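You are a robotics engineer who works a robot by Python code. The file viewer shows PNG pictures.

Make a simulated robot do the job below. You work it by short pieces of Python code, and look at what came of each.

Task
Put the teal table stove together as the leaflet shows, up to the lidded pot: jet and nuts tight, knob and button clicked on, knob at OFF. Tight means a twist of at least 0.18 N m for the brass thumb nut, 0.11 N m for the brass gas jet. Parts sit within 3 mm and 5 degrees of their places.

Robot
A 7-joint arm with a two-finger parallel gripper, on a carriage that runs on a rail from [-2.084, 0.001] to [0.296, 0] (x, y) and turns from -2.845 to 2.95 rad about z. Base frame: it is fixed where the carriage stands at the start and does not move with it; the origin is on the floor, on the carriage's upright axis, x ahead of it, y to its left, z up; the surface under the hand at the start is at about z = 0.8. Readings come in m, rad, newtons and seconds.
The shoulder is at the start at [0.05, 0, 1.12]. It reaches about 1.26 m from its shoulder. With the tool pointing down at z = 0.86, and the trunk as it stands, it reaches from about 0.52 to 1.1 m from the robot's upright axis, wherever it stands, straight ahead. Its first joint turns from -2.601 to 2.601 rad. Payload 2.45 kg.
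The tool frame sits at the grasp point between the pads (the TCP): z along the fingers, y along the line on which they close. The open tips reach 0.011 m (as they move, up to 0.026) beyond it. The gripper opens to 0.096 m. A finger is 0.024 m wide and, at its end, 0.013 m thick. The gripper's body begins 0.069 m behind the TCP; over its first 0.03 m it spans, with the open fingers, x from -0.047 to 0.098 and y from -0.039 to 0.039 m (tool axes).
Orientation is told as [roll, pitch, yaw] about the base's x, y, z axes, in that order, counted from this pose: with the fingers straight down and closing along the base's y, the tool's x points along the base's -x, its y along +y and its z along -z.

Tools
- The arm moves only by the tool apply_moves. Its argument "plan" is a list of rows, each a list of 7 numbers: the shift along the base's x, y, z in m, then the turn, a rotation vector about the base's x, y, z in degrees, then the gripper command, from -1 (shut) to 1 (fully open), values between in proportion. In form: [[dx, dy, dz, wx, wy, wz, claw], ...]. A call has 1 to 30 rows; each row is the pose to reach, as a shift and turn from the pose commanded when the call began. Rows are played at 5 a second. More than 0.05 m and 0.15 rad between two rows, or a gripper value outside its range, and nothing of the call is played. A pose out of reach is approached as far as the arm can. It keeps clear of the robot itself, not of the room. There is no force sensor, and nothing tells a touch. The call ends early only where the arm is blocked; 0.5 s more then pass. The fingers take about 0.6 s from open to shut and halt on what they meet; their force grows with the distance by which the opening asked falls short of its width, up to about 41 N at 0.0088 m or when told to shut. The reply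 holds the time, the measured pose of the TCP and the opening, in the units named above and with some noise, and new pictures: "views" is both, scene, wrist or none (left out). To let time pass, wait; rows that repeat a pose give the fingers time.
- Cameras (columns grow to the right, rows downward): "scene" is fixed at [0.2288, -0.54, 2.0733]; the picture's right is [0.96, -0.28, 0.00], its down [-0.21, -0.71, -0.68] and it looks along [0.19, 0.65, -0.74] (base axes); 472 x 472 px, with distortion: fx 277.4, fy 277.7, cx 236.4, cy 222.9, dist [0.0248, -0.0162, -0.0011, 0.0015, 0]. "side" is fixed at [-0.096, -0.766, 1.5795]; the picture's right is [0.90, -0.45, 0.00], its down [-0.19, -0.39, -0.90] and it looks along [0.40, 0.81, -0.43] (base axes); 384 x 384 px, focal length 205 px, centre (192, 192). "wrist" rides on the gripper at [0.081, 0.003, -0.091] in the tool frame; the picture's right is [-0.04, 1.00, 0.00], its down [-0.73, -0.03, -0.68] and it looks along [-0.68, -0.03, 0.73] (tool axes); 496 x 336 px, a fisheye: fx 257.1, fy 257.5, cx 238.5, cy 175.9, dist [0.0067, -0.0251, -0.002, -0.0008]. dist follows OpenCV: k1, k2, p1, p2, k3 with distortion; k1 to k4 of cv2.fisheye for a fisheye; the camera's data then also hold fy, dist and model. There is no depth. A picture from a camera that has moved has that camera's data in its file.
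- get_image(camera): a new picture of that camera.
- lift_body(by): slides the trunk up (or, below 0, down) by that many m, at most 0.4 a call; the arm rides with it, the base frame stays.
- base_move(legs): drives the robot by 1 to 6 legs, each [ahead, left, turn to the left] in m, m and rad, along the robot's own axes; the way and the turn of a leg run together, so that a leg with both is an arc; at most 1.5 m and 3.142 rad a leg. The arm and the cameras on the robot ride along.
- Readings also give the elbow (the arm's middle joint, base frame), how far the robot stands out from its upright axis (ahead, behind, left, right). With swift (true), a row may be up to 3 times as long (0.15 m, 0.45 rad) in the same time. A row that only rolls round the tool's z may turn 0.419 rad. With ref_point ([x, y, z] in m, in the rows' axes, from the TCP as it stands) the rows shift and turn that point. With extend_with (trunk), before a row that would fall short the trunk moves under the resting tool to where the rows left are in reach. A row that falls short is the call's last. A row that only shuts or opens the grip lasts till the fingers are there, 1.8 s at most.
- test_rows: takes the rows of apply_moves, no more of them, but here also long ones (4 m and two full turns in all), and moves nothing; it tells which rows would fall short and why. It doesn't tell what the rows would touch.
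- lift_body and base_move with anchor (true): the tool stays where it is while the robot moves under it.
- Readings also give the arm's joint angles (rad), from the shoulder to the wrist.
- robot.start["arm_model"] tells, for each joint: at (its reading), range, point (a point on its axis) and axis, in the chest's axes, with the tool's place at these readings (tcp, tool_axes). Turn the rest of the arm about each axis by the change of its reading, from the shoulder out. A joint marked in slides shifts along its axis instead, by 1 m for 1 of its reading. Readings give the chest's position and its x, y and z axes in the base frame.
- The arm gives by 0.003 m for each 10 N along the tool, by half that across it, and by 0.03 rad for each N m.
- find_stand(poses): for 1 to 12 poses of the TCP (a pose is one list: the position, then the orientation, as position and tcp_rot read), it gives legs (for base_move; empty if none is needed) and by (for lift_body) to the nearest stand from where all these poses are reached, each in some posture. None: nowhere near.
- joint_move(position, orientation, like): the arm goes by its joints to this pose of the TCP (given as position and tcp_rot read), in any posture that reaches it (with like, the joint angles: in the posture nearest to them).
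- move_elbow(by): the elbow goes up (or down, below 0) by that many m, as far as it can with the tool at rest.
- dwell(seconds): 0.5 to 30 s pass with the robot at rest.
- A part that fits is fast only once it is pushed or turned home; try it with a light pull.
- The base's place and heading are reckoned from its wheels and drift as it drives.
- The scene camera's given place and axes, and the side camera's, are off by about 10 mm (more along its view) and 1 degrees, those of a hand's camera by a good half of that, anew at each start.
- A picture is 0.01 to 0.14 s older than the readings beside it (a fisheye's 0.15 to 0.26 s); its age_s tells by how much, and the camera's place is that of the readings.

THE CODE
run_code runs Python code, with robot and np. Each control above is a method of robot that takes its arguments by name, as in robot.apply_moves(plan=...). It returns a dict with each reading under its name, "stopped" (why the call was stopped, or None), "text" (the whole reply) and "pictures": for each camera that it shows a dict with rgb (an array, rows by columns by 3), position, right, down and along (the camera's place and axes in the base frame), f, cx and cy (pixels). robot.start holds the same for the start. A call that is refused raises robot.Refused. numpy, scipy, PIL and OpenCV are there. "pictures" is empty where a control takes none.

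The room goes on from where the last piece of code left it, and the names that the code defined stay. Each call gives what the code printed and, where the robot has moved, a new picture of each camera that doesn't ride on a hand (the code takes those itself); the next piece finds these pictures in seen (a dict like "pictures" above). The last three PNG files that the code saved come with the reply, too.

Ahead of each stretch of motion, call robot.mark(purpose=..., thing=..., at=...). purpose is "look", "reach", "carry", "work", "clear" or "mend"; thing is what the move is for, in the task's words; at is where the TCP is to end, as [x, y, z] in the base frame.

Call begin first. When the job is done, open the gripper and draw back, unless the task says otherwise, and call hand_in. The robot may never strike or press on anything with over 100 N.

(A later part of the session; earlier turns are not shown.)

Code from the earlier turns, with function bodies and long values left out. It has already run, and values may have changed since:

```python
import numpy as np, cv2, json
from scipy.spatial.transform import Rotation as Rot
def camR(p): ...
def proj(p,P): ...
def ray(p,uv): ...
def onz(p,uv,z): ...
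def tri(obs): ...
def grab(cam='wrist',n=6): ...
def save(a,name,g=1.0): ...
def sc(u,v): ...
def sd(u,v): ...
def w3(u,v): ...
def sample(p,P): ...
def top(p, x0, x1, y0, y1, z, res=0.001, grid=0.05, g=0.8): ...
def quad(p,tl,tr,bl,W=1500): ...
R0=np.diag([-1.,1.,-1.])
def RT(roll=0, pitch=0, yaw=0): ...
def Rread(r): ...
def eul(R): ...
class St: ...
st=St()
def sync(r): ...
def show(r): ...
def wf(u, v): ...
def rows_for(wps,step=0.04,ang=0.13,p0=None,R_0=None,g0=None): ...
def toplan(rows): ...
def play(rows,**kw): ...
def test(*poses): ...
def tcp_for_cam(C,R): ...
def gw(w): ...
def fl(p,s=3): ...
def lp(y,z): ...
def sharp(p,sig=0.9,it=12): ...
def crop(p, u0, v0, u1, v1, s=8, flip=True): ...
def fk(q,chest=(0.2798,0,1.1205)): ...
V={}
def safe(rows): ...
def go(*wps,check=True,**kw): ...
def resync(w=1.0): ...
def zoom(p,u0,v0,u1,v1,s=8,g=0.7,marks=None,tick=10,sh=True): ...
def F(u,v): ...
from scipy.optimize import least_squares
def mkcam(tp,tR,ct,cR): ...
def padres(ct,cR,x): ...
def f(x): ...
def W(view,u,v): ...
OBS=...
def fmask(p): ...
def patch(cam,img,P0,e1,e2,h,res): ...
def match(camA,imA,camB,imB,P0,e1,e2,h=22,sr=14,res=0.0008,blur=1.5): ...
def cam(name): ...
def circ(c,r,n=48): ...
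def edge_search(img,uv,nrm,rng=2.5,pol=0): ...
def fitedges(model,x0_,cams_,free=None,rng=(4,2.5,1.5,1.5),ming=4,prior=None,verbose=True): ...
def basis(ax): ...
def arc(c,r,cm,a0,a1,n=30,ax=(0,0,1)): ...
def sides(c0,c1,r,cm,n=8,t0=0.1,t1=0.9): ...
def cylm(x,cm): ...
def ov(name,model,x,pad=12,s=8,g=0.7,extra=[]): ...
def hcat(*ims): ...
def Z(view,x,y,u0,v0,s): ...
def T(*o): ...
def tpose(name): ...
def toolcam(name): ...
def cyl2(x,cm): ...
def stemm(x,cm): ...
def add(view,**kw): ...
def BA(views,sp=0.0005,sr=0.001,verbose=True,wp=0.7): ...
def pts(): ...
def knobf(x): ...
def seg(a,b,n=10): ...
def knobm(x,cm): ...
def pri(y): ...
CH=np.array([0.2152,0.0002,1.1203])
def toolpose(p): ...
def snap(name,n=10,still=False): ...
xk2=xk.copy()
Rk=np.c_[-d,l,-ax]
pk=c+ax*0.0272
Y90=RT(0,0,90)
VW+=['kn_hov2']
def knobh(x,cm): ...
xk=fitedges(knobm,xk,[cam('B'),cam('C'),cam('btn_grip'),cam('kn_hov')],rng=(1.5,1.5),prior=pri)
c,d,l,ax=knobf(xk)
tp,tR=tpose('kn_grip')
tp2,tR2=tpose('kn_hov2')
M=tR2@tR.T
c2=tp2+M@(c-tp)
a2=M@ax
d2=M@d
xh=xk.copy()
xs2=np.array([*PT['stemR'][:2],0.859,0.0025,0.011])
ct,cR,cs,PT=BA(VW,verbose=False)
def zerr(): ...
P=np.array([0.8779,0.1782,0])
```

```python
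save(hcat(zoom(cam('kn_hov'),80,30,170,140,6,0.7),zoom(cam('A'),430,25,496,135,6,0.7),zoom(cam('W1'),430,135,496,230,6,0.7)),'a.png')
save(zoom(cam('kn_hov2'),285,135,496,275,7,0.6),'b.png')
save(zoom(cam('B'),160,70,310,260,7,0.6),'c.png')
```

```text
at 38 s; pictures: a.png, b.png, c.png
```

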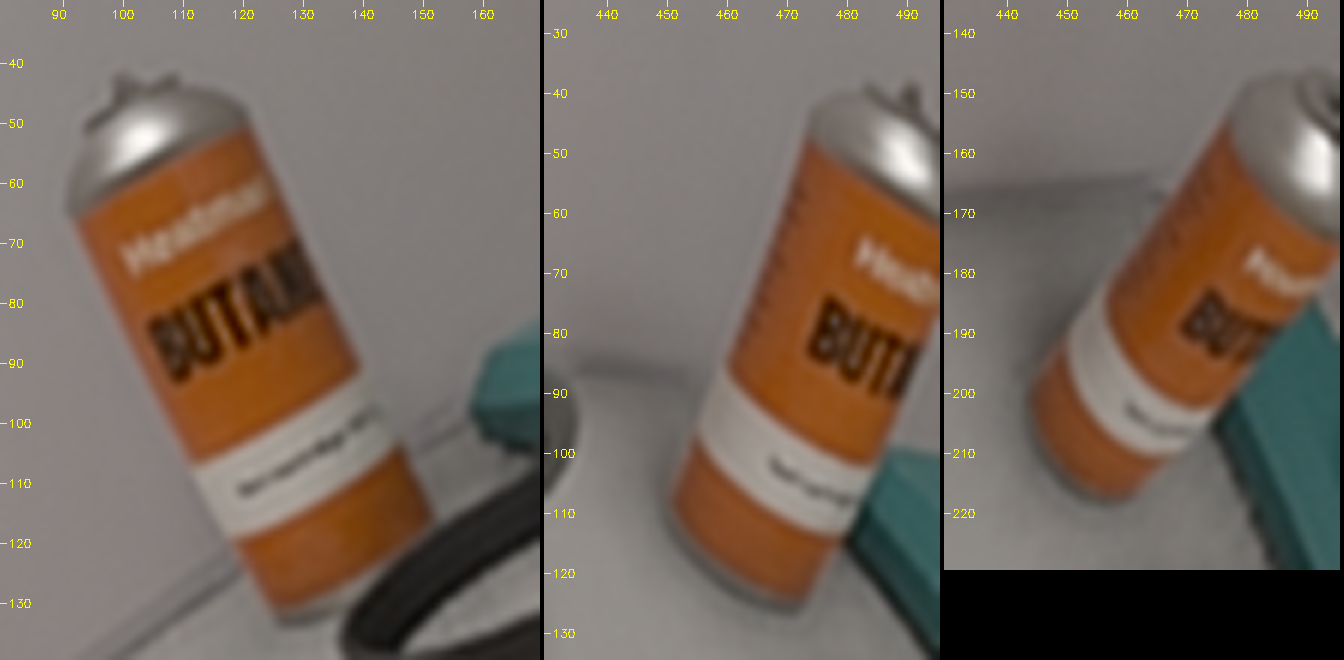

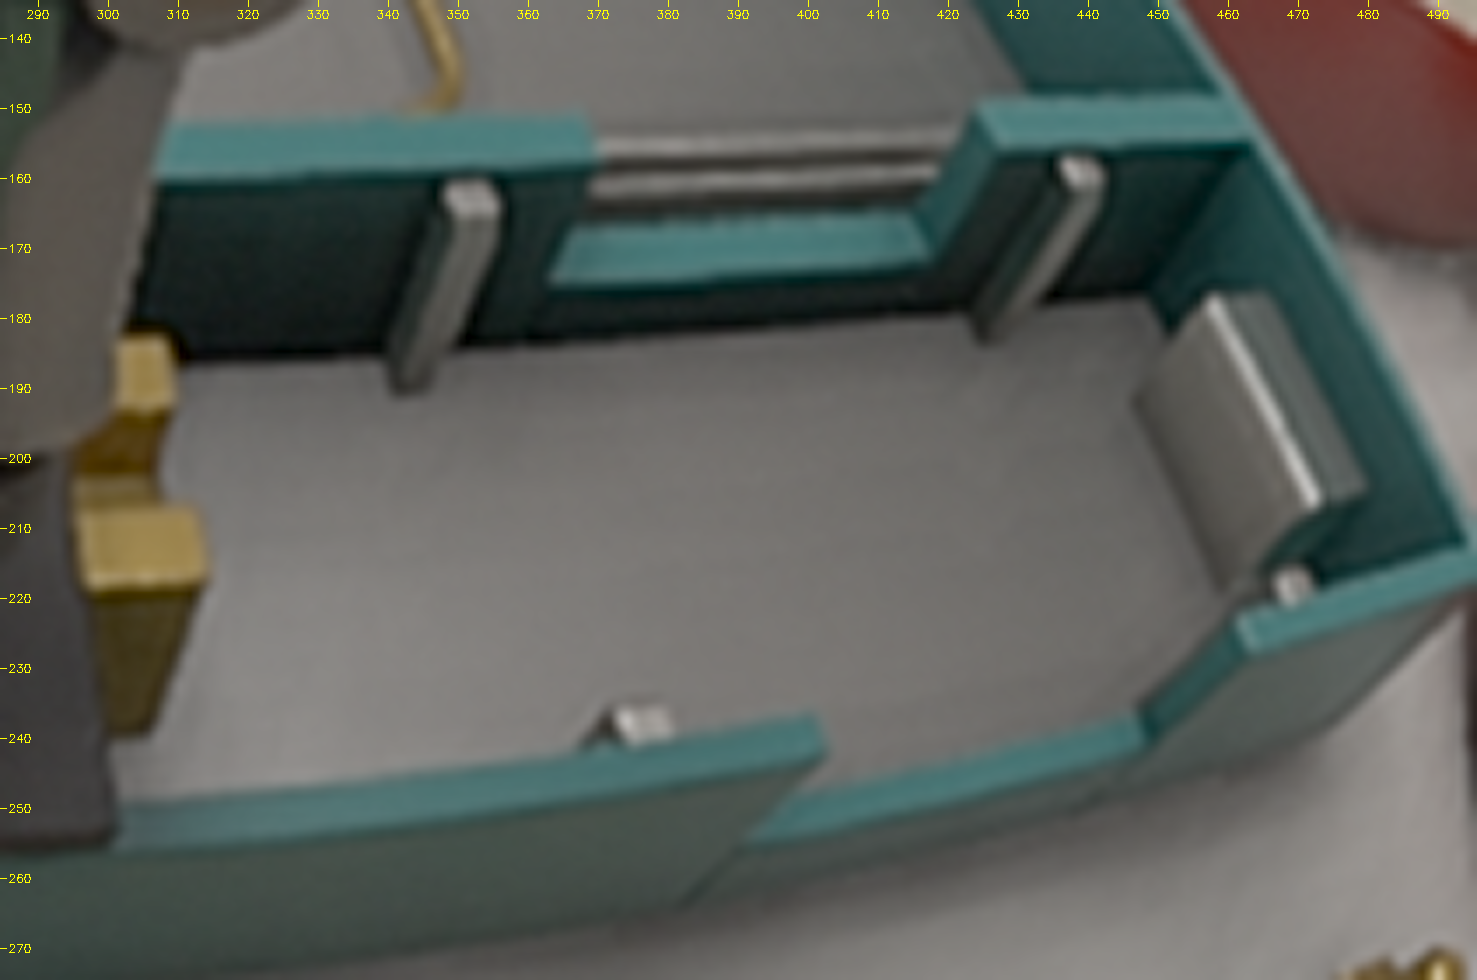

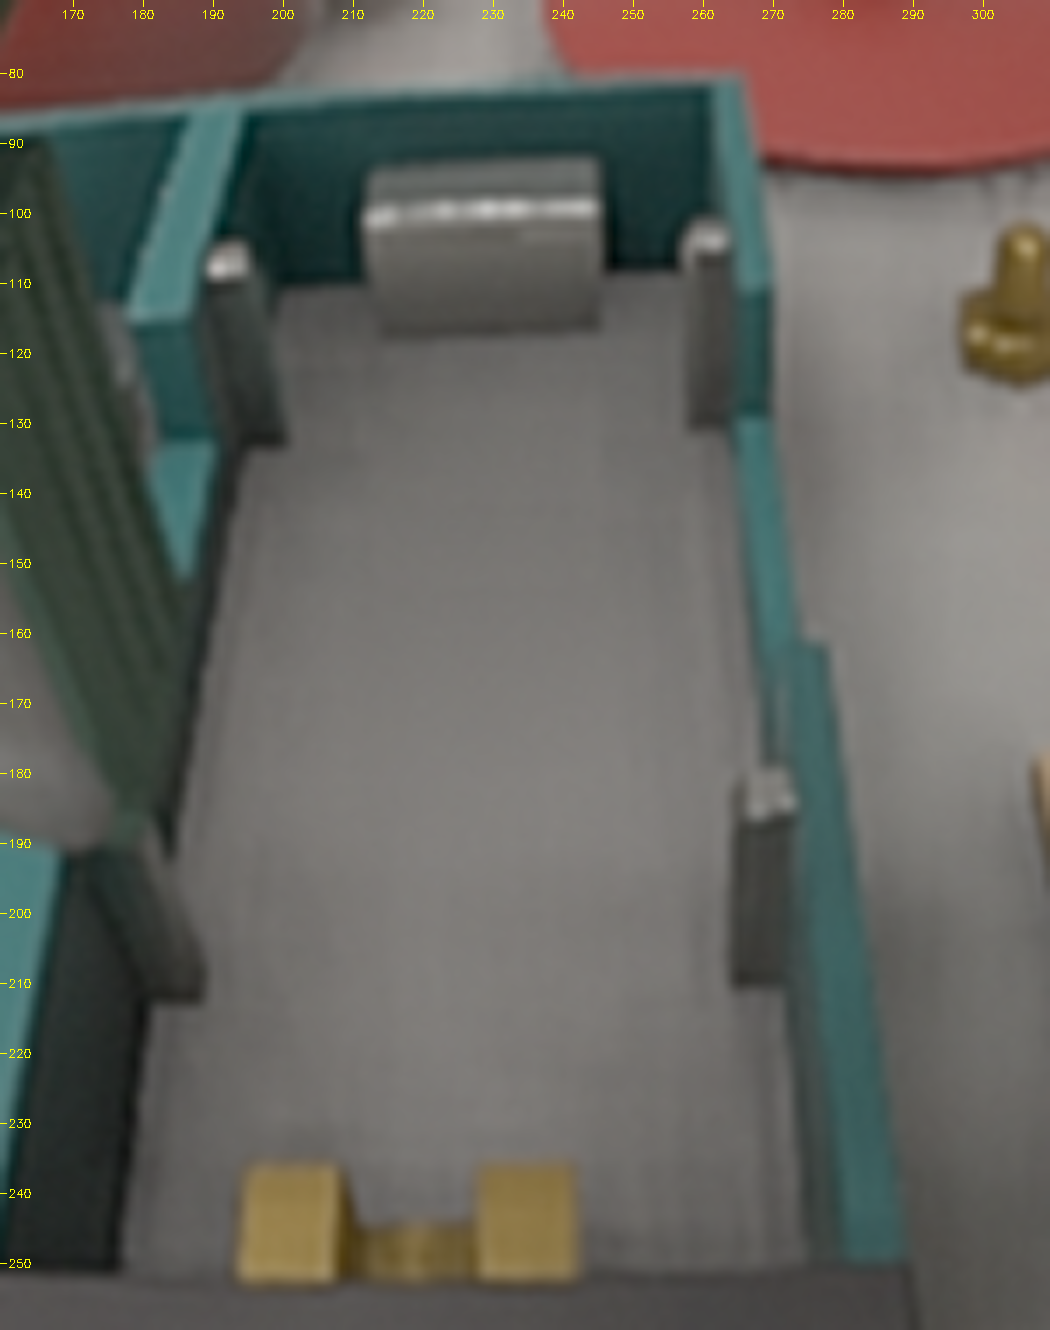

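```python
b=lambda x,y:Z('B',x,y,160,70,7); h=lambda x,y:Z('kn_hov2',x,y,285,135,7)
for n,o in dict(stopL=(b(364,216),h(1209,298)),stopR=(b(600,207),h(1316,503)),stopLfoot=(b(383,338),h(1132,403)),
  ribFL_top=(b(228,260),h(1081,172)),ribFR_top=(b(710,238),h(1294,585)),ribNR_top=(b(769,795),h(644,724)),
  ribNL_foot=(b(204,1003),h(388,394)),ribFL_foot=(b(287,447),h(975,343)),
  forkR_rearout=(b(577,1165),h(208,582)),forkR_rearin=(b(478,1165),h(201,511)),forkL_rearin=(b(340,1165),h(174,407)),forkL_rearout=(b(245,1165),h(169,337)),
  cutR_near_out=(b(827,643),h(829,749)),cutR_near_in=(b(776,645),h(817,714)),cutR_far_out=(b(772,285),h(1252,652)),cutR_far_low=(b(773,416),h(1146,747)),
  cutL_far_in=(b(191,316),h(995,154)),cutL_far_out=(b(131,318),h(976,103)),cutL_far_low=(b(216,441),h(932,261)),
  bayRR_in=(b(711,87),h(1464,545)),bayRL_in=(b(245,114),h(1253,146))).items():
    print(n,end=' '); OBS[n]=list(o); T(*o)
def canm(x,cm):
    c0=np.array([x[0],x[1],0.8]); r=x[2]
    L=[]; z=lambda h:c0+[0,0,h]
    nm=[k for k in V if V[k]['rgb'] is cm['rgb']][0]
    if nm in('kn_hov',): L+=sides(z(0.01),z(0.15),r,cm,n=20)+[arc(z(x[3]),r,cm,-60,60),arc(z(x[4]),r,cm,-60,0)]
    if nm in('A','W1'): L+=[sides(z(0.01),z(0.15),r,cm,n=20)[1],sides(z(0.01),z(0.15),r,cm,n=20)[0][:6],arc(z(x[3]),r,cm,-60,-10),arc(z(x[4]),r,cm,-60,60)]
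    if nm in('C','btn_in','btn_hov'): L+=sides(z(0.01),z(0.07),r,cm,n=15)+[arc(z(x[4]),r,cm,-60,60)]
    return L
xc=fitedges(canm,[1.245,-0.075,0.033,0.158,0.005],[cam(k) for k in('kn_hov','A','W1','C','btn_in','btn_hov')],rng=(8,6,4,2.5,1.5))
save(hcat(*[ov(k,canm,xc,s=4,pad=20) for k in('kn_hov','A','W1','C','btn_in')]),'a.png')
T(Z('kn_hov',123,76,80,30,6),Z('A',912-544,86,430,25,6))
```

```text
stopL [1.0976 0.2209 0.8385] [[0.0, 0.1], [0.1, -0.1]]
stopR [1.0976 0.1804 0.8385] [[0.1, 0.4], [0.3, -0.4]]
stopLfoot [1.0977 0.2205 0.8116] [[-0.0, -0.0], [-0.0, 0.0]]
ribFL_top [1.0701 0.2389 0.8499] [[0.0, 0.1], [0.1, -0.1]]
ribFR_top [1.0697 0.1634 0.8501] [[0.1, 0.3], [0.2, -0.3]]
ribNR_top [0.9611 0.1632 0.8502] [[0.1, 0.3], [0.3, -0.2]]
ribNL_foot [0.9581 0.2344 0.8143] [[0.0, 0.0], [0.0, -0.0]]
ribFL_foot [1.0648 0.2339 0.815 ] [[0.0, 0.1], [0.1, -0.1]]
forkR_rearout [0.9156 0.1851 0.8519] [[0.0, 0.1], [0.0, -0.0]]
forkR_rearin [0.9166 0.1947 0.8506] [[0.1, 0.2], [0.1, -0.1]]
forkL_rearin [0.9158 0.2079 0.8523] [[-0.1, -0.2], [-0.1, 0.1]]
forkL_rearout [0.9165 0.2176 0.8521] [[0.2, 0.6], [0.4, -0.3]]
cutR_near_out [0.9805 0.155  0.8539] [[0.2, 0.5], [0.4, -0.3]]
cutR_near_in [0.9827 0.1606 0.8511] [[0.0, 0.1], [0.1, -0.1]]
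cutR_far_out [1.0537 0.1551 0.852 ] [[0.0, 0.1], [0.1, -0.1]]
cutR_far_low [1.0509 0.1545 0.8289] [[-0.0, -0.0], [-0.0, 0.0]]
cutL_far_in [1.0514 0.2412 0.8526] [[-0.1, -0.2], [-0.1, 0.2]]
cutL_far_out [1.0525 0.2509 0.8529] [[0.1, 0.3], [0.2, -0.3]]
cutL_far_low [1.053  0.2422 0.8269] [[-0.0, -0.0], [-0.0, 0.0]]
bayRR_in [1.1117 0.1605 0.8529] [[0.0, 0.0], [0.0, -0.0]]
bayRL_in [1.1185 0.2434 0.8487] [[0.1, 0.3], [0.2, -0.3]]
fit [ 1.2372 -0.0872  0.0317  0.1534 -0.0011] med res px 0.30 n 447
[ 1.2389 -0.0885  0.9827] [[-0.0, -0.1], [-0.0, 0.1]]
at 38 s; pictures: a.png
```

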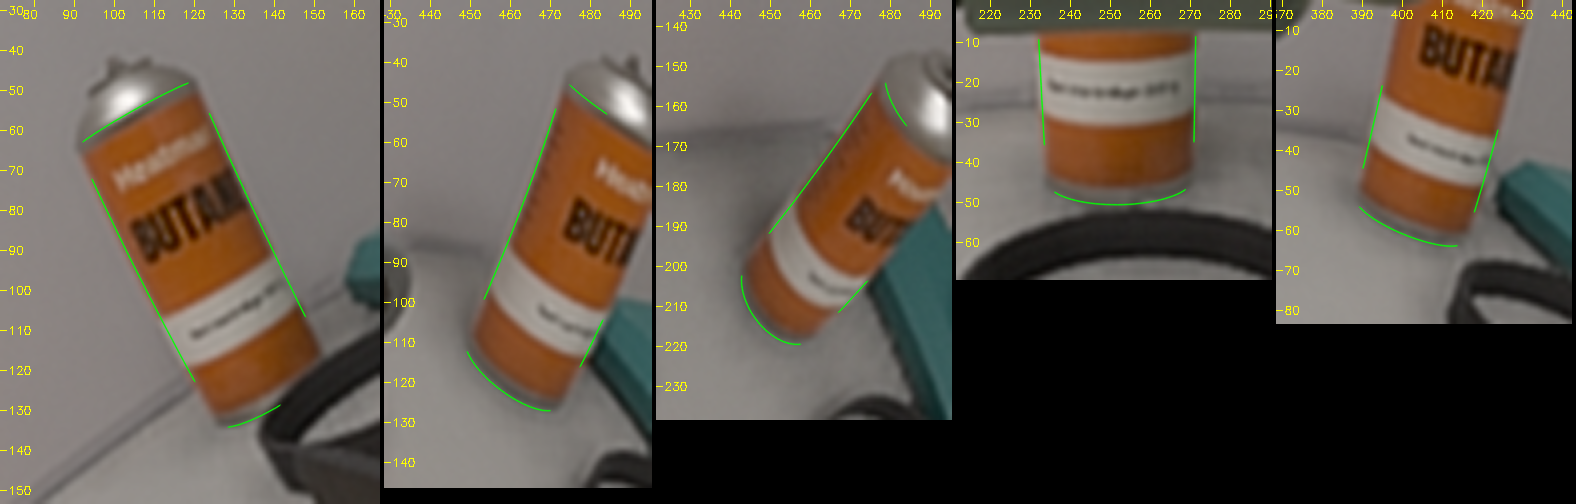

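```python
def ik(p,R,q0):
    def f(x):
        q=[x[0],x[1],x[2]/2,x[2]/2,x[3],x[4],x[5]]; fp,fR=fk(q,CH)
        return np.r_[fp-p,0.3*Rot.from_matrix(fR@R.T).as_rotvec()]
    s=least_squares(f,[q0[0],q0[1],q0[2]+q0[3],q0[4],q0[5],q0[6]]); x=s.x
    return np.array([x[0],x[1],x[2]/2,x[2]/2,x[3],x[4],x[5]])
def trace(rows,q=None,every=1):
    q=np.array(st.r['joint angles']) if q is None else q
    for i,(p,R,g) in enumerate(rows):
        q=ik(p,R,q)
        if i%every==0 or i==len(rows)-1: print(i,np.round(p,3),'z',np.round(R[:,2],2),'x',np.round(R[:,0],2),'q',np.round(q,2))
    return q
def Rz(a): return Rot.from_euler('z',a,degrees=True).as_matrix()
def Ry(a): return Rot.from_euler('y',a,degrees=True).as_matrix()
beta=13
Rc=Rz(-32)@Ry(-(90-beta))@Rz(180)@R0
canp=np.array([1.238,-0.0875,0.88]); pc=canp-0.011*Rc[:,2]; pre=pc-0.085*Rc[:,2]+[0,0,0.012]
print(pc,pre)
rows=rows_for([(P+[0,0,0.9],Y90,gw(0.025)),(P+[0,0,0.93],Y90,gw(0.025),0.02),([1.0,0.10,0.99],Rz(-32)@Ry(-30)@Rz(150)@R0,0.5),(pre+[-0.02,0.01,0.04],Rz(-32)@Ry(-65)@Rz(175)@R0,1),(pre,Rc,1)],ang=0.145)
qc=trace(rows)
safe(rows)
```

```text
[ 1.2289 -0.0818  0.8825] [ 1.1587 -0.0379  0.9136]
0 [0.878 0.178 0.9  ] z [ 0.  0. -1.] x [-0. -1.  0.] q [-0.28  1.56  0.09  0.09  0.   -1.56 -1.29]
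1 [0.878 0.178 0.915] z [ 0.  0. -1.] x [-0. -1.  0.] q [-0.28  1.59  0.09  0.09  0.   -1.59 -1.29]
2 [0.878 0.178 0.93 ] z [ 0.  0. -1.] x [-0. -1.  0.] q [-0.28  1.61  0.09  0.09  0.   -1.61 -1.29]
3 [0.902 0.163 0.942] z [ 0.08 -0.07 -0.99] x [ 0.09 -0.99  0.08] q [-0.28  1.63  0.09  0.09 -0.09 -1.57 -1.39]
4 [0.927 0.147 0.954] z [ 0.16 -0.14 -0.98] x [ 0.18 -0.97  0.16] q [-0.27  1.64  0.1   0.1  -0.18 -1.52 -1.49]
5 [0.951 0.131 0.966] z [ 0.25 -0.19 -0.95] x [ 0.25 -0.93  0.25] q [-0.27  1.65  0.1   0.1  -0.25 -1.46 -1.59]
6 [0.976 0.116 0.978] z [ 0.33 -0.23 -0.91] x [ 0.32 -0.88  0.34] q [-0.25  1.65  0.1   0.1  -0.32 -1.38 -1.69]
7 [1.   0.1  0.99] z [ 0.42 -0.26 -0.87] x [ 0.37 -0.82  0.43] q [-0.24  1.66  0.1   0.1  -0.38 -1.29 -1.78]
8 [1.023 0.079 0.984] z [ 0.49 -0.33 -0.81] x [ 0.38 -0.75  0.53] q [-0.22  1.63  0.11  0.11 -0.47 -1.21 -1.83]
9 [1.046 0.057 0.978] z [ 0.55 -0.38 -0.75] x [ 0.39 -0.68  0.63] q [-0.21  1.6   0.11  0.11 -0.56 -1.12 -1.86]
10 [1.069 0.036 0.972] z [ 0.61 -0.42 -0.68] x [ 0.38 -0.59  0.71] q [-0.19  1.57  0.11  0.11 -0.66 -1.02 -1.88]
11 [1.092 0.015 0.966] z [ 0.66 -0.45 -0.6 ] x [ 0.37 -0.5   0.79] q [-0.16  1.53  0.12  0.12 -0.77 -0.92 -1.89]
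12 [ 1.116 -0.007  0.96 ] z [ 0.72 -0.47 -0.51] x [ 0.34 -0.4   0.85] q [-0.14  1.5   0.12  0.12 -0.88 -0.82 -1.88]
13 [ 1.139 -0.028  0.954] z [ 0.77 -0.48 -0.42] x [ 0.31 -0.3   0.9 ] q [-0.11  1.47  0.13  0.13 -1.02 -0.72 -1.85]
14 [ 1.149 -0.033  0.934] z [ 0.8  -0.5  -0.33] x [ 0.25 -0.21  0.94] q [-0.11  1.41  0.13  0.13 -1.24 -0.67 -1.69]
15 [ 1.159 -0.038  0.914] z [ 0.83 -0.52 -0.22] x [ 0.19 -0.12  0.97] q [-0.1   1.35  0.14  0.14 -1.48 -0.64 -1.51]
at 38 s; pictures: scene, side
```

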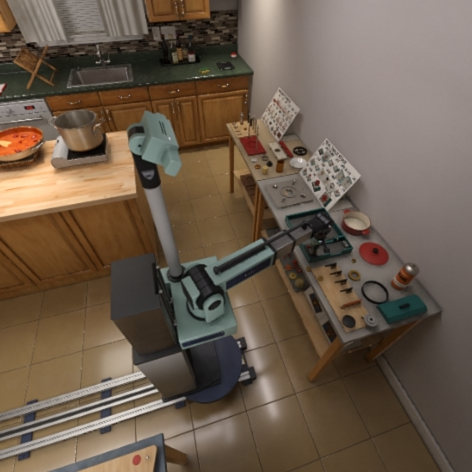

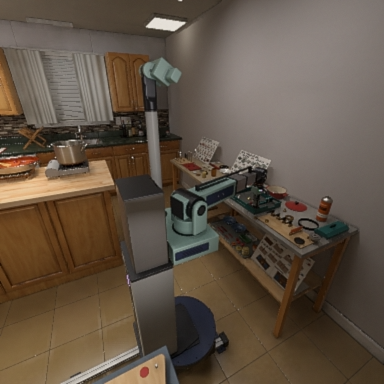

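```python
robot.mark(purpose='clear',thing='black knob',at=[0.8779,0.1782,0.935])
r=go((P+[0,0,0.8995],Y90,gw(0.03)),(P+[0,0,0.8995],Y90,gw(0.034)),(P+[0,0,0.935],Y90,gw(0.04),0.018))
snap('kn_done')
robot.mark(purpose='reach',thing='gas canister',at=pc.tolist())
pre=pc-0.085*Rc[:,2]+[0,0,0.075]
r=go(([1.0,0.10,0.99],Rz(-32)@Ry(-32)@Rz(150)@R0,0.5),(pre,Rc,1),ang=0.145)
snap('can_pre',still=True)
save(zoom(cam('kn_done'),190,130,350,270,6,0.6),'a.png')
save(fl(sharp(V['can_pre'])),'b.png',0.7)
```

```text
t 39.3 cmd [0.8779 0.1782 0.935 ] err mm [-0.9  0.6 -2.1] deg [ 0.06 -0.34  0.07] grip 0.0401 q [-0.283, 1.618, 0.089, 0.087, 0.0, -1.613, -1.286] 
kn_done tool [0.8766 0.1788 0.933 ] [-0.33 -0.09 89.99] - cmd mm [-1.3  0.6 -2. ] [ 0.09 -0.33 -0.01]
t 42.4 cmd [ 1.1587 -0.0379  0.9766] err mm [-0.5  1.3  1.4] deg [0.05 0.23 0.23] grip 0.0958 q [-0.101, 1.442, 0.133, 0.131, -1.36, -0.653, -1.662] 
can_pre tool [ 1.1587 -0.0373  0.9776] [  0.2   76.82 148.44] - cmd mm [0.1 0.6 1. ] [0.06 0.18 0.24]
at 43 s; pictures: scene, side, a.png, b.png
```

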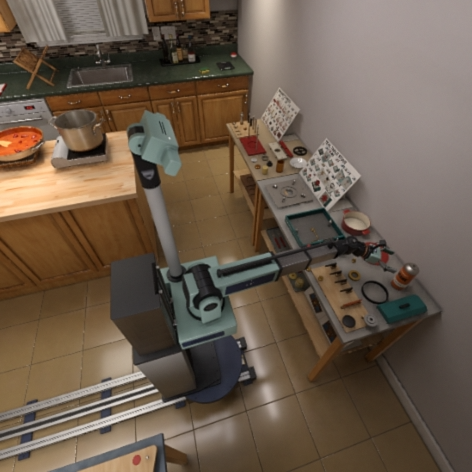

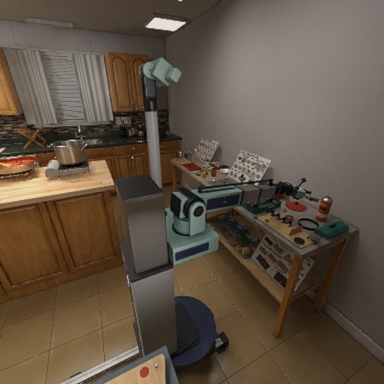

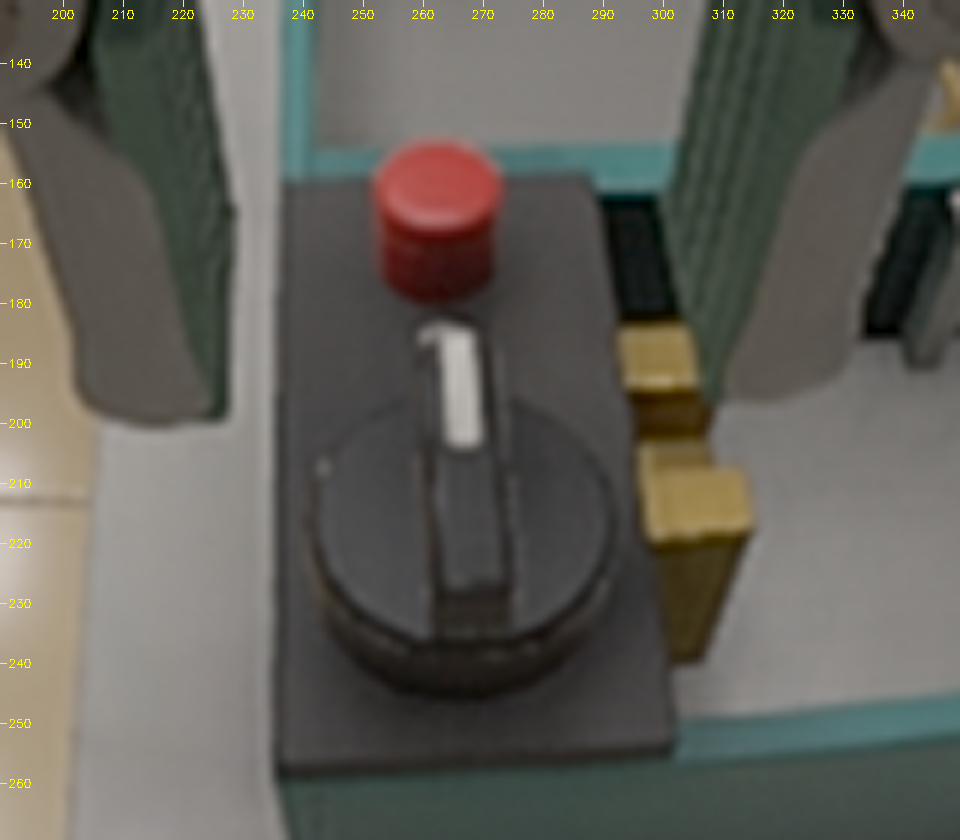

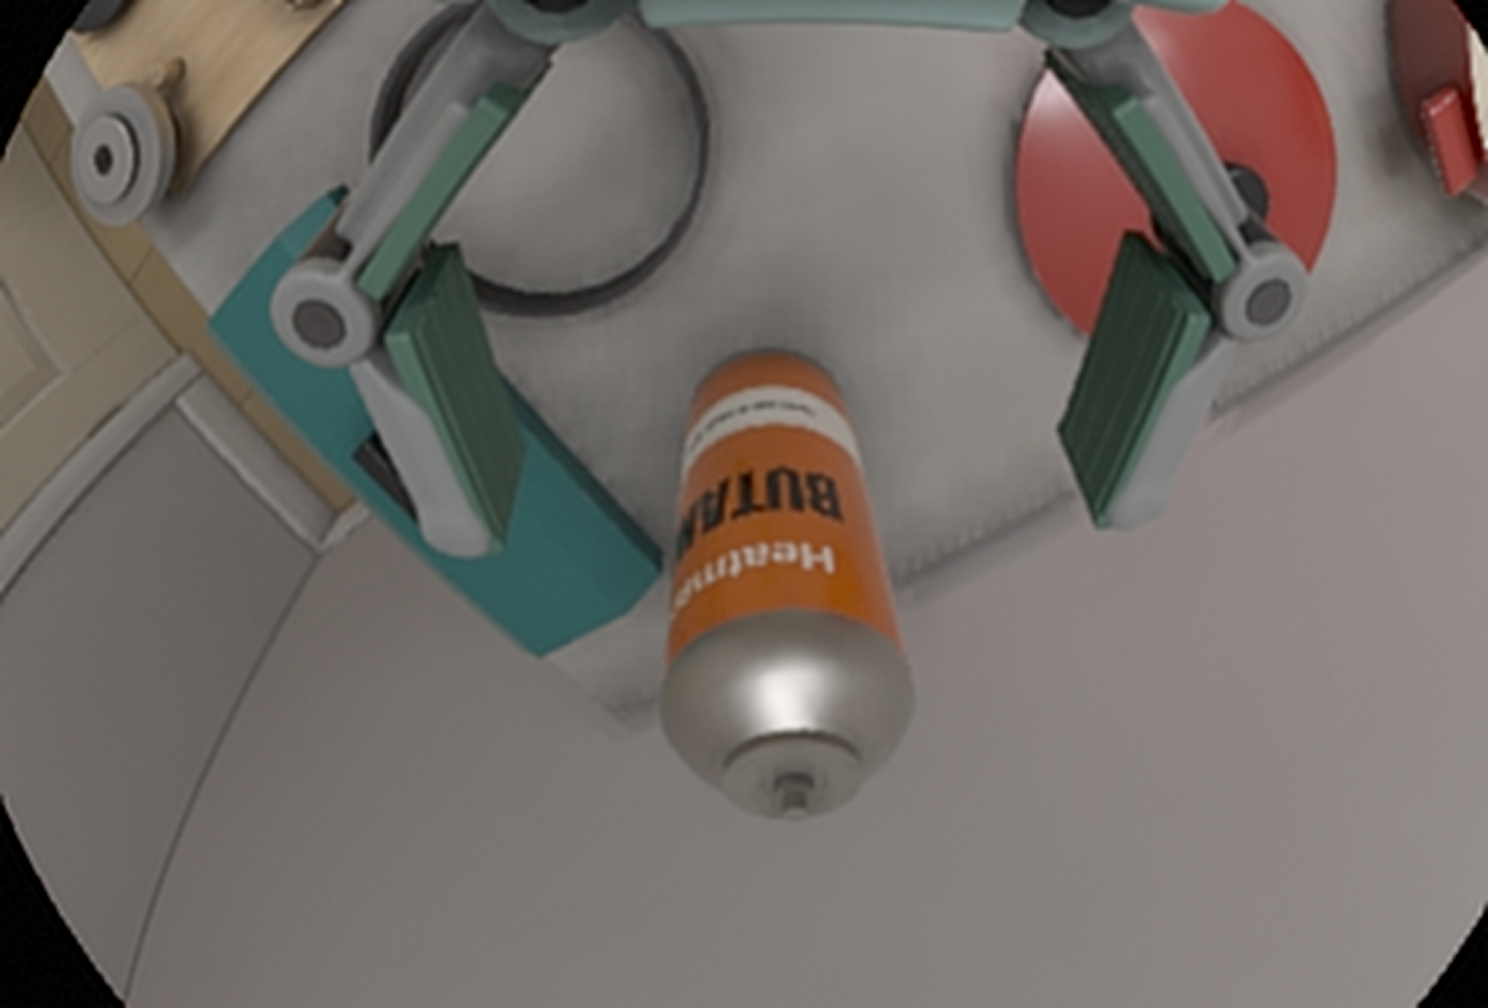

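```python
def vname(cm): return [k for k in V if V[k]['rgb'] is cm['rgb']][0]
def canm(x,cm):
    c0=np.array([x[0],x[1],0.8]); r=x[2]; z=lambda h:c0+[0,0,h]; nm=vname(cm); L=[]
    if nm=='can_pre': L+=sides(z(0.01),z(0.15),r,cm,n=25)+[arc(z(x[3]),r,cm,-60,60),arc(z(x[4]),r,cm,-60,60),arc(z(x[5]),x[6],cm,120,160,10),arc(z(x[5]),x[6],cm,200,240,10)]
    if nm=='kn_hov': L+=sides(z(0.01),z(0.15),r,cm,n=20)+[arc(z(x[3]),r,cm,-60,60),arc(z(x[4]),r,cm,-60,0)]
    if nm in('A',): L+=[sides(z(0.01),z(0.15),r,cm,n=20)[1],arc(z(x[3]),r,cm,-60,-10),arc(z(x[4]),r,cm,-60,60)]
    if nm in('C','btn_in'): L+=sides(z(0.01),z(0.07),r,cm,n=15)+[arc(z(x[4]),r,cm,-60,60)]
    return L
xc=fitedges(canm,[1.238,-0.0875,0.032,0.149,0.005,0.176,0.016],[cam(k) for k in('can_pre','kn_hov','A','C','btn_in')],rng=(4,2.5,1.5,1.5))
ex=[circ([xc[0],xc[1],0.8],xc[2]),circ([xc[0],xc[1],0.8+xc[5]],xc[6]),seg([xc[0],xc[1],0.976],[xc[0],xc[1],0.985],2)]
save(hcat(ov('can_pre',canm,xc,s=6,pad=10,extra=ex),ov('kn_hov',canm,xc,s=8,pad=14,extra=ex)),'a.png')
```

```text
fit [ 1.2357 -0.0865  0.0316  0.1517  0.0074  0.1782  0.0166] med res px 0.21 n 425
at 43 s; pictures: a.png
```

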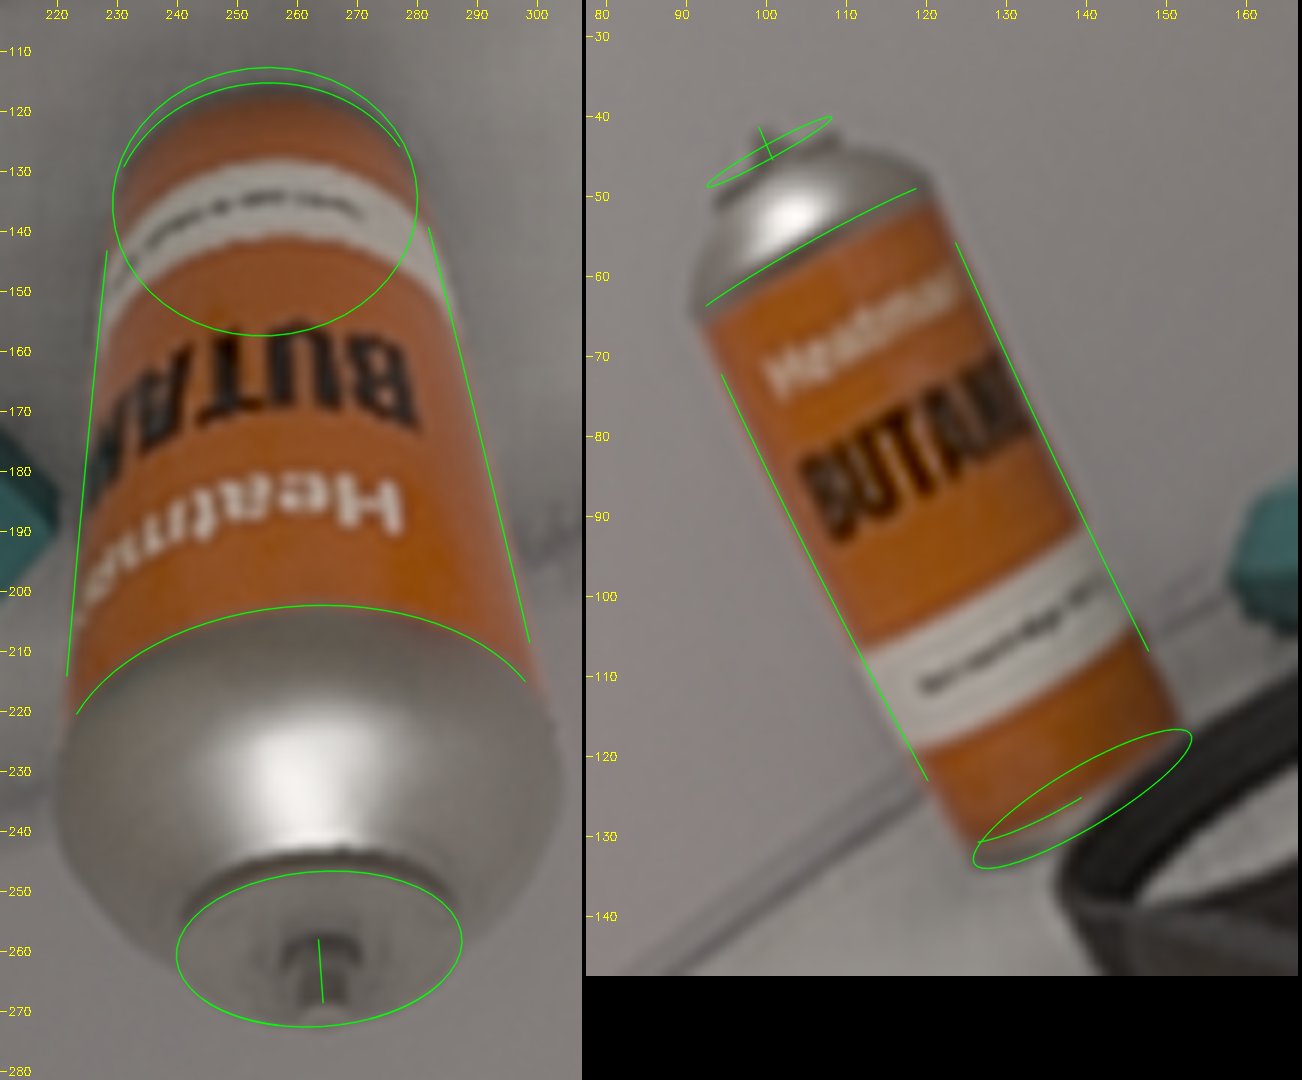

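```python
canp=np.array([1.238,-0.0878,0.88]); pc=canp-0.011*Rc[:,2]
r=go((pc-0.045*Rc[:,2]+[0,0,0.006],Rc,1,0.03),(pc-0.008*Rc[:,2],Rc,gw(0.09),0.02),(pc,Rc,gw(0.085)),(pc,Rc,gw(0.07)),(None,None,-1))
snap('can_grip',still=False)
save(fl(sharp(V['can_grip'])),'b.png',0.7)
```

```text
t 45.7 cmd [ 1.2289 -0.0821  0.8825] err mm [-1.8  0.4  0.1] deg [-0.06  0.03  0.23] grip 0.0652 q [-0.037, 1.333, 0.175, 0.173, -1.517, -0.578, -1.485] 
can_grip tool [ 1.2277 -0.0811  0.8815] [  0.35  77.01 148.54] - cmd mm [-1.2  1.  -1. ] [-0.07  0.04  0.2 ]
at 46 s; pictures: scene, side, b.png
```

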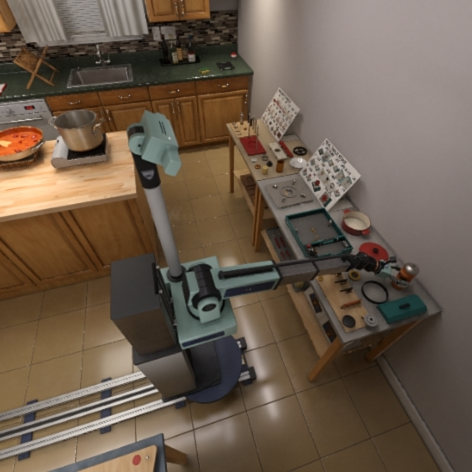

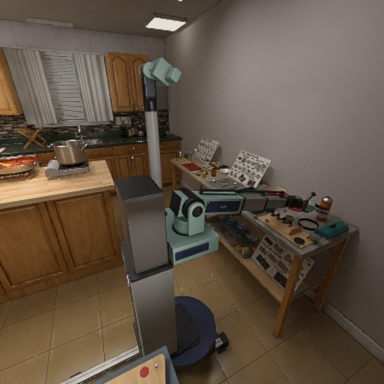

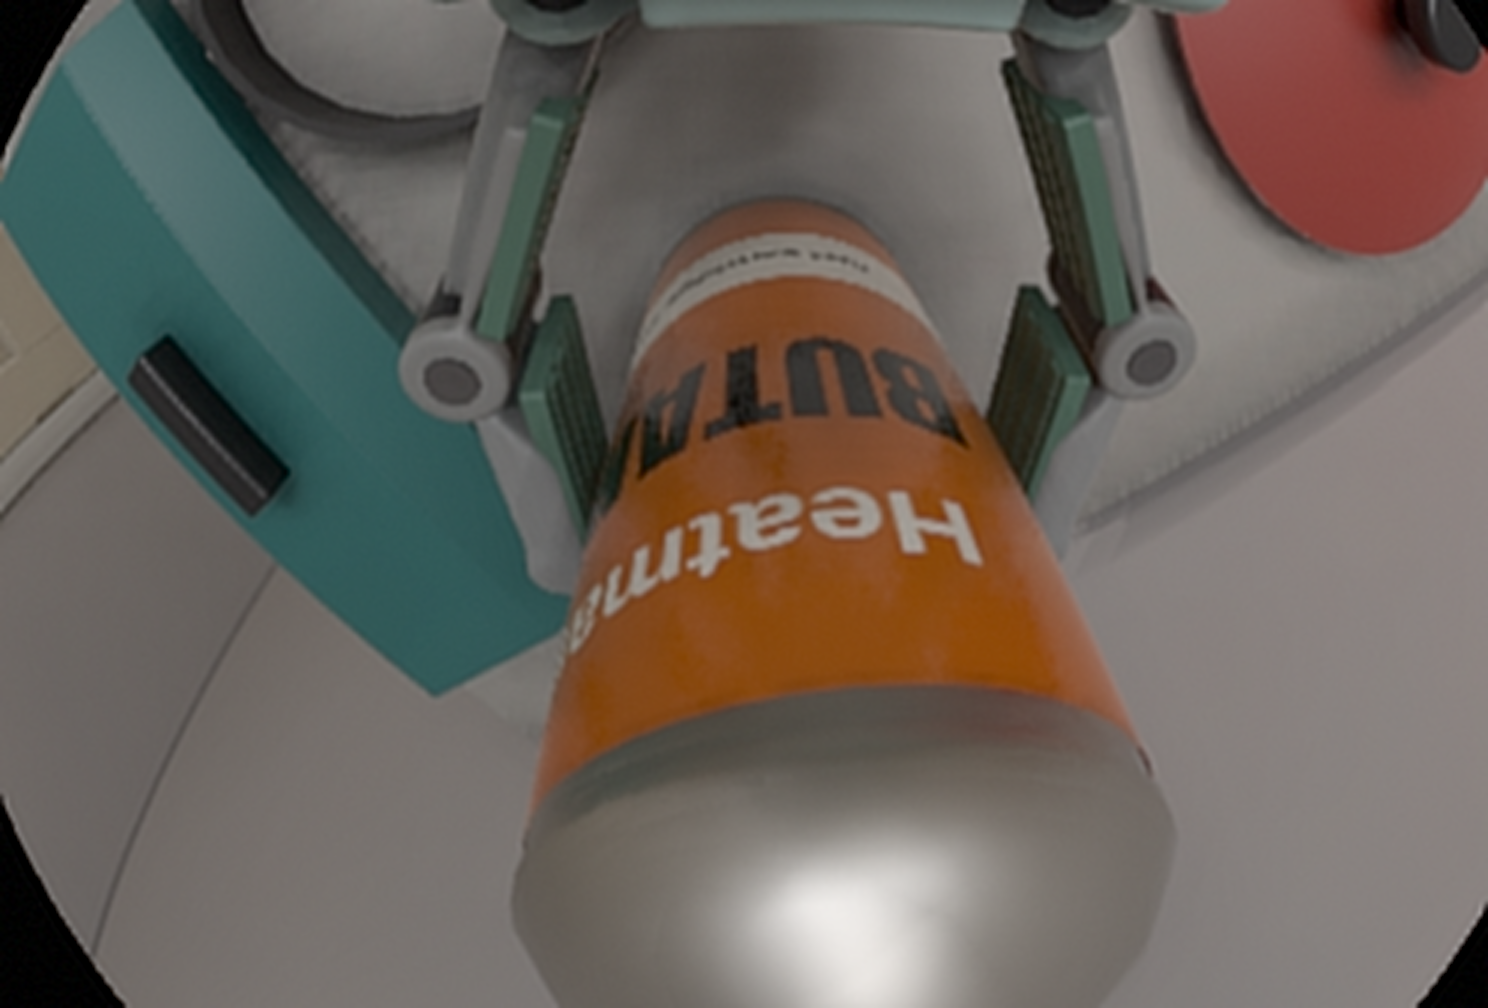

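```python
def canm2(x,cm):
    c0=np.array([x[0],x[1],0.8]); r=x[2]; z=lambda h:c0+[0,0,h]
    return sides(z(0.01),z(0.06),r,cm,n=12)+sides(z(0.115),z(0.147),r,cm,n=12)+[arc(z(x[3]),r,cm,-60,60),arc(z(x[4]),r,cm,-60,60)]
xc2=fitedges(canm2,[1.238,-0.0878,0.032,0.149,0.002],[cam('can_grip'),cam('can_pre')],rng=(4,2.5,1.5,1.5))
xc3=fitedges(canm2,xc2,[cam('can_grip')],rng=(2.5,1.5,1.5),free=[0,1,3,4])
tp,tR=tpose('can_grip'); cb=tR.T@(np.array([xc3[0],xc3[1],0.8])-tp); ca=tR.T@np.array([0,0,1.]); print('base in tool',cb,'axis',ca)
save(ov('can_grip',canm2,xc3,s=4),'a.png')
cb[1]=0
Rp=RT(0,-np.degrees(np.arctan2(-ca[2],ca[0])),0); print(eul(Rp),Rp@ca)
pp=np.array([1.095,0.2008,0.8455])-Rp@cb; print('place tcp',pp)
def jrows(q0,q1,n,path,g):
    out=[]
    for i in range(1,n+1):
        t=i/n; out.append((path(t),fk(q0+(q1-q0)*t,CH)[1],g))
    return out
p1=pc+[-0.005,0.003,0.05]; p2=pp+[0,0,0.075]
q1=ik(p1,Rc,st.r['joint angles']); q2=ik(p2,Rp,[-0.27,1.6,0.13,0.13,0,-1.4,0.27]); print(q1,q2)
pm=np.array([1.10,0.03,1.06])
mid=jrows(q1,q2,22,lambda t:(1-t)**2*p1+2*t*(1-t)*pm+t*t*p2,-1); mid[-1]=(p2,Rp,-1)
rows=rows_for([(p1,Rc,-1,0.02)])+mid
q=np.array(st.r['joint angles']); Rl=st.R
for p,R,g in rows:
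    q=ik(p,R,q); a=R@ca; b0=p+R@cb; b1=b0+0.184*a; low=min(b0[2],b1[2])-0.032*np.hypot(a[0],a[1])
    print(np.round(p,3),'base',np.round(b0,3),'tip',np.round(b1,3),'low %.3f'%low,'camz %.3f'%(p+R@[0.098,0,-0.069])[2],np.round(q[4:],2),'%.2f'%Rot.from_matrix(R@Rl.T).magnitude()); Rl=R
```

```text
fit [ 1.2363 -0.0868  0.0315  0.1507  0.0052] med res px 0.19 n 191
fit [ 1.2363 -0.0868  0.0315  0.1487  0.0052] med res px 0.13 n 108
base in tool [-0.0771  0.0002  0.0284] axis [ 0.9744  0.0014 -0.2248]
[  0.     -12.9923   0.    ] [-1.      0.0014 -0.    ]
place tcp [1.0135 0.2008 0.8558]
[-0.0416  1.3945  0.1664  0.1664 -1.4258 -0.5898 -1.5921] [-0.2792  1.6003  0.134   0.134  -0.0631 -1.3825  0.2842]
[ 1.227 -0.081  0.899] base [ 1.236 -0.087  0.818] tip [ 1.236 -0.087  1.002] low 0.818 camz 1.010 [-1.49 -0.58 -1.52] 0.00
[ 1.226 -0.08   0.916] base [ 1.234 -0.086  0.834] tip [ 1.234 -0.086  1.018] low 0.834 camz 1.027 [-1.46 -0.59 -1.56] 0.00
[ 1.224 -0.079  0.932] base [ 1.233 -0.085  0.851] tip [ 1.233 -0.085  1.035] low 0.851 camz 1.043 [-1.43 -0.59 -1.59] 0.00
[ 1.213 -0.069  0.944] base [ 1.225 -0.065  0.862] tip [ 1.216 -0.088  1.045] low 0.858 camz 1.055 [-1.35 -0.63 -1.52] 0.14
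[ 1.202 -0.059  0.954] base [ 1.218 -0.046  0.874] tip [ 1.199 -0.09   1.052] low 0.866 camz 1.064 [-1.28 -0.68 -1.45] 0.14
[ 1.191 -0.048  0.962] base [ 1.211 -0.027  0.886] tip [ 1.182 -0.091  1.056] low 0.874 camz 1.070 [-1.21 -0.73 -1.37] 0.14
[ 1.18  -0.037  0.97 ] base [ 1.205 -0.008  0.898] tip [ 1.165 -0.09   1.058] low 0.882 camz 1.074 [-1.14 -0.77 -1.29] 0.14
[ 1.17  -0.026  0.977] base [1.199 0.01  0.91 ] tip [ 1.148 -0.088  1.057] low 0.890 camz 1.076 [-1.08 -0.82 -1.21] 0.14
[ 1.159 -0.015  0.983] base [1.194 0.027 0.921] tip [ 1.131 -0.084  1.054] low 0.899 camz 1.076 [-1.02 -0.87 -1.13] 0.14
[ 1.149 -0.003  0.988] base [1.188 0.043 0.932] tip [ 1.114 -0.078  1.049] low 0.907 camz 1.074 [-0.96 -0.91 -1.04] 0.14
[1.139 0.008 0.991] base [1.183 0.058 0.942] tip [ 1.097 -0.07   1.043] low 0.915 camz 1.071 [-0.9  -0.96 -0.96] 0.14
[1.129 0.02  0.994] base [1.177 0.072 0.952] tip [ 1.08  -0.06   1.036] low 0.923 camz 1.066 [-0.84 -1.   -0.87] 0.13
[1.119 0.033 0.995] base [1.172 0.085 0.96 ] tip [ 1.064 -0.048  1.027] low 0.930 camz 1.061 [-0.78 -1.05 -0.78] 0.13
[1.109 0.045 0.996] base [1.167 0.097 0.967] tip [ 1.048 -0.034  1.018] low 0.936 camz 1.054 [-0.72 -1.09 -0.69] 0.13
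[1.1   0.058 0.995] base [1.161 0.108 0.972] tip [ 1.032 -0.018  1.009] low 0.941 camz 1.047 [-0.67 -1.13 -0.6 ] 0.13
[1.091 0.071 0.994] base [1.156 0.118 0.976] tip [ 1.017 -0.001  0.999] low 0.944 camz 1.040 [-0.61 -1.16 -0.51] 0.13
[1.081 0.085 0.991] base [1.15  0.128 0.978] tip [1.003 0.018 0.989] low 0.946 camz 1.033 [-0.55 -1.2  -0.42] 0.13
[1.072 0.098 0.987] base [1.144 0.137 0.978] tip [0.989 0.039 0.979] low 0.946 camz 1.025 [-0.49 -1.23 -0.33] 0.12
[1.063 0.112 0.982] base [1.138 0.146 0.976] tip [0.975 0.06  0.97 ] low 0.938 camz 1.018 [-0.43 -1.26 -0.24] 0.12
[1.055 0.126 0.976] base [1.132 0.155 0.972] tip [0.963 0.083 0.961] low 0.929 camz 1.011 [-0.37 -1.29 -0.15] 0.12
[1.046 0.141 0.969] base [1.125 0.163 0.966] tip [0.951 0.106 0.952] low 0.920 camz 1.004 [-0.31 -1.31 -0.06] 0.12
[1.038 0.155 0.961] base [1.118 0.172 0.957] tip [0.94  0.129 0.943] low 0.912 camz 0.997 [-0.25 -1.33  0.03] 0.12
[1.03  0.17  0.952] base [1.111 0.181 0.947] tip [0.929 0.153 0.936] low 0.904 camz 0.990 [-0.19 -1.35  0.12] 0.12
[1.021 0.185 0.942] base [1.103 0.191 0.935] tip [0.92  0.177 0.928] low 0.896 camz 0.983 [-0.13 -1.37  0.2 ] 0.11
[1.013 0.201 0.931] base [1.095 0.201 0.92 ] tip [0.911 0.201 0.92 ] low 0.888 camz 0.976 [-0.06 -1.38  0.28] 0.11
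at 46 s; pictures: a.png
```

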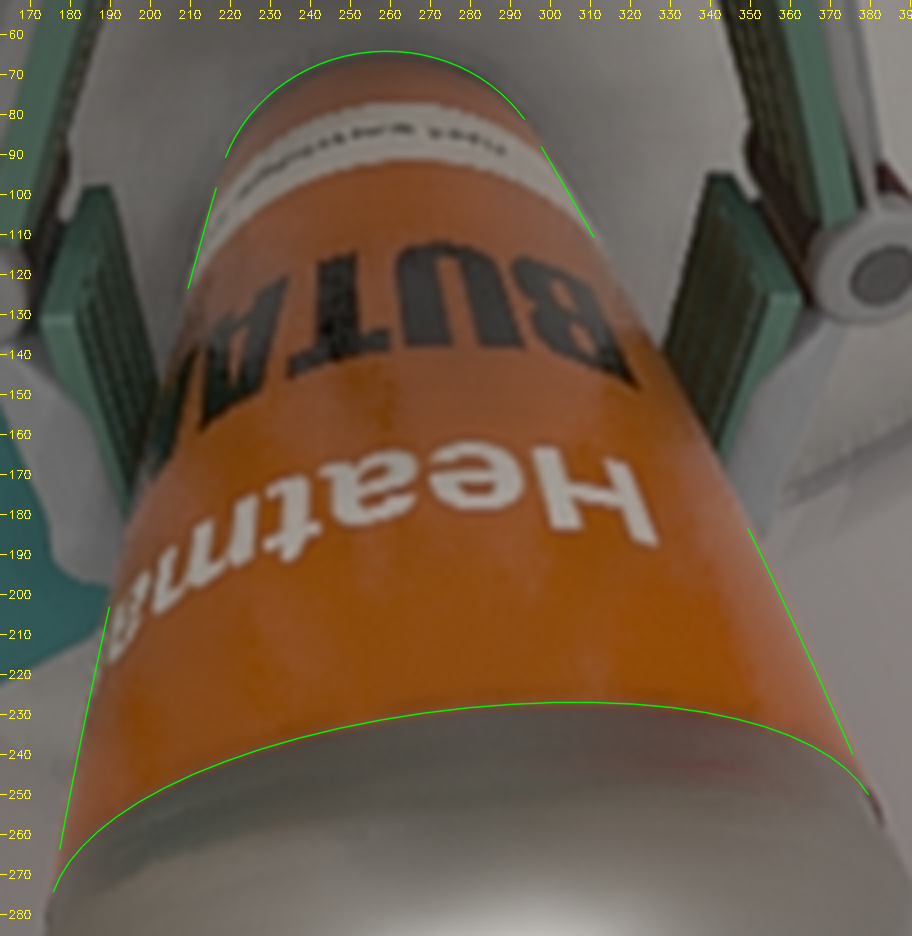

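```python
robot.mark(purpose='carry',thing='gas canister',at=pp.tolist())
rows2=rows+[(pp+[0,0,0.06],Rp,-1),(pp+[0,0,0.05],Rp,-1)]
safe(rows2); r=play(rows2)
snap('can_hov',still=True)
save(fl(sharp(V['can_hov'])),'b.png',0.7)
```

```text
t 51.6 cmd [1.0135 0.2008 0.9058] err mm [1.  1.4 1.1] deg [-0.45 -0.01  0.13] grip 0.0652 q [-0.281, 1.567, 0.134, 0.134, -0.073, -1.349, 0.29] 
can_hov tool [1.0141 0.2017 0.9062] [ -0.5  -13.06   0.22] - cmd mm [0.6 0.9 0.4] [-0.49 -0.07  0.11]
at 52 s; pictures: scene, side, b.png
```

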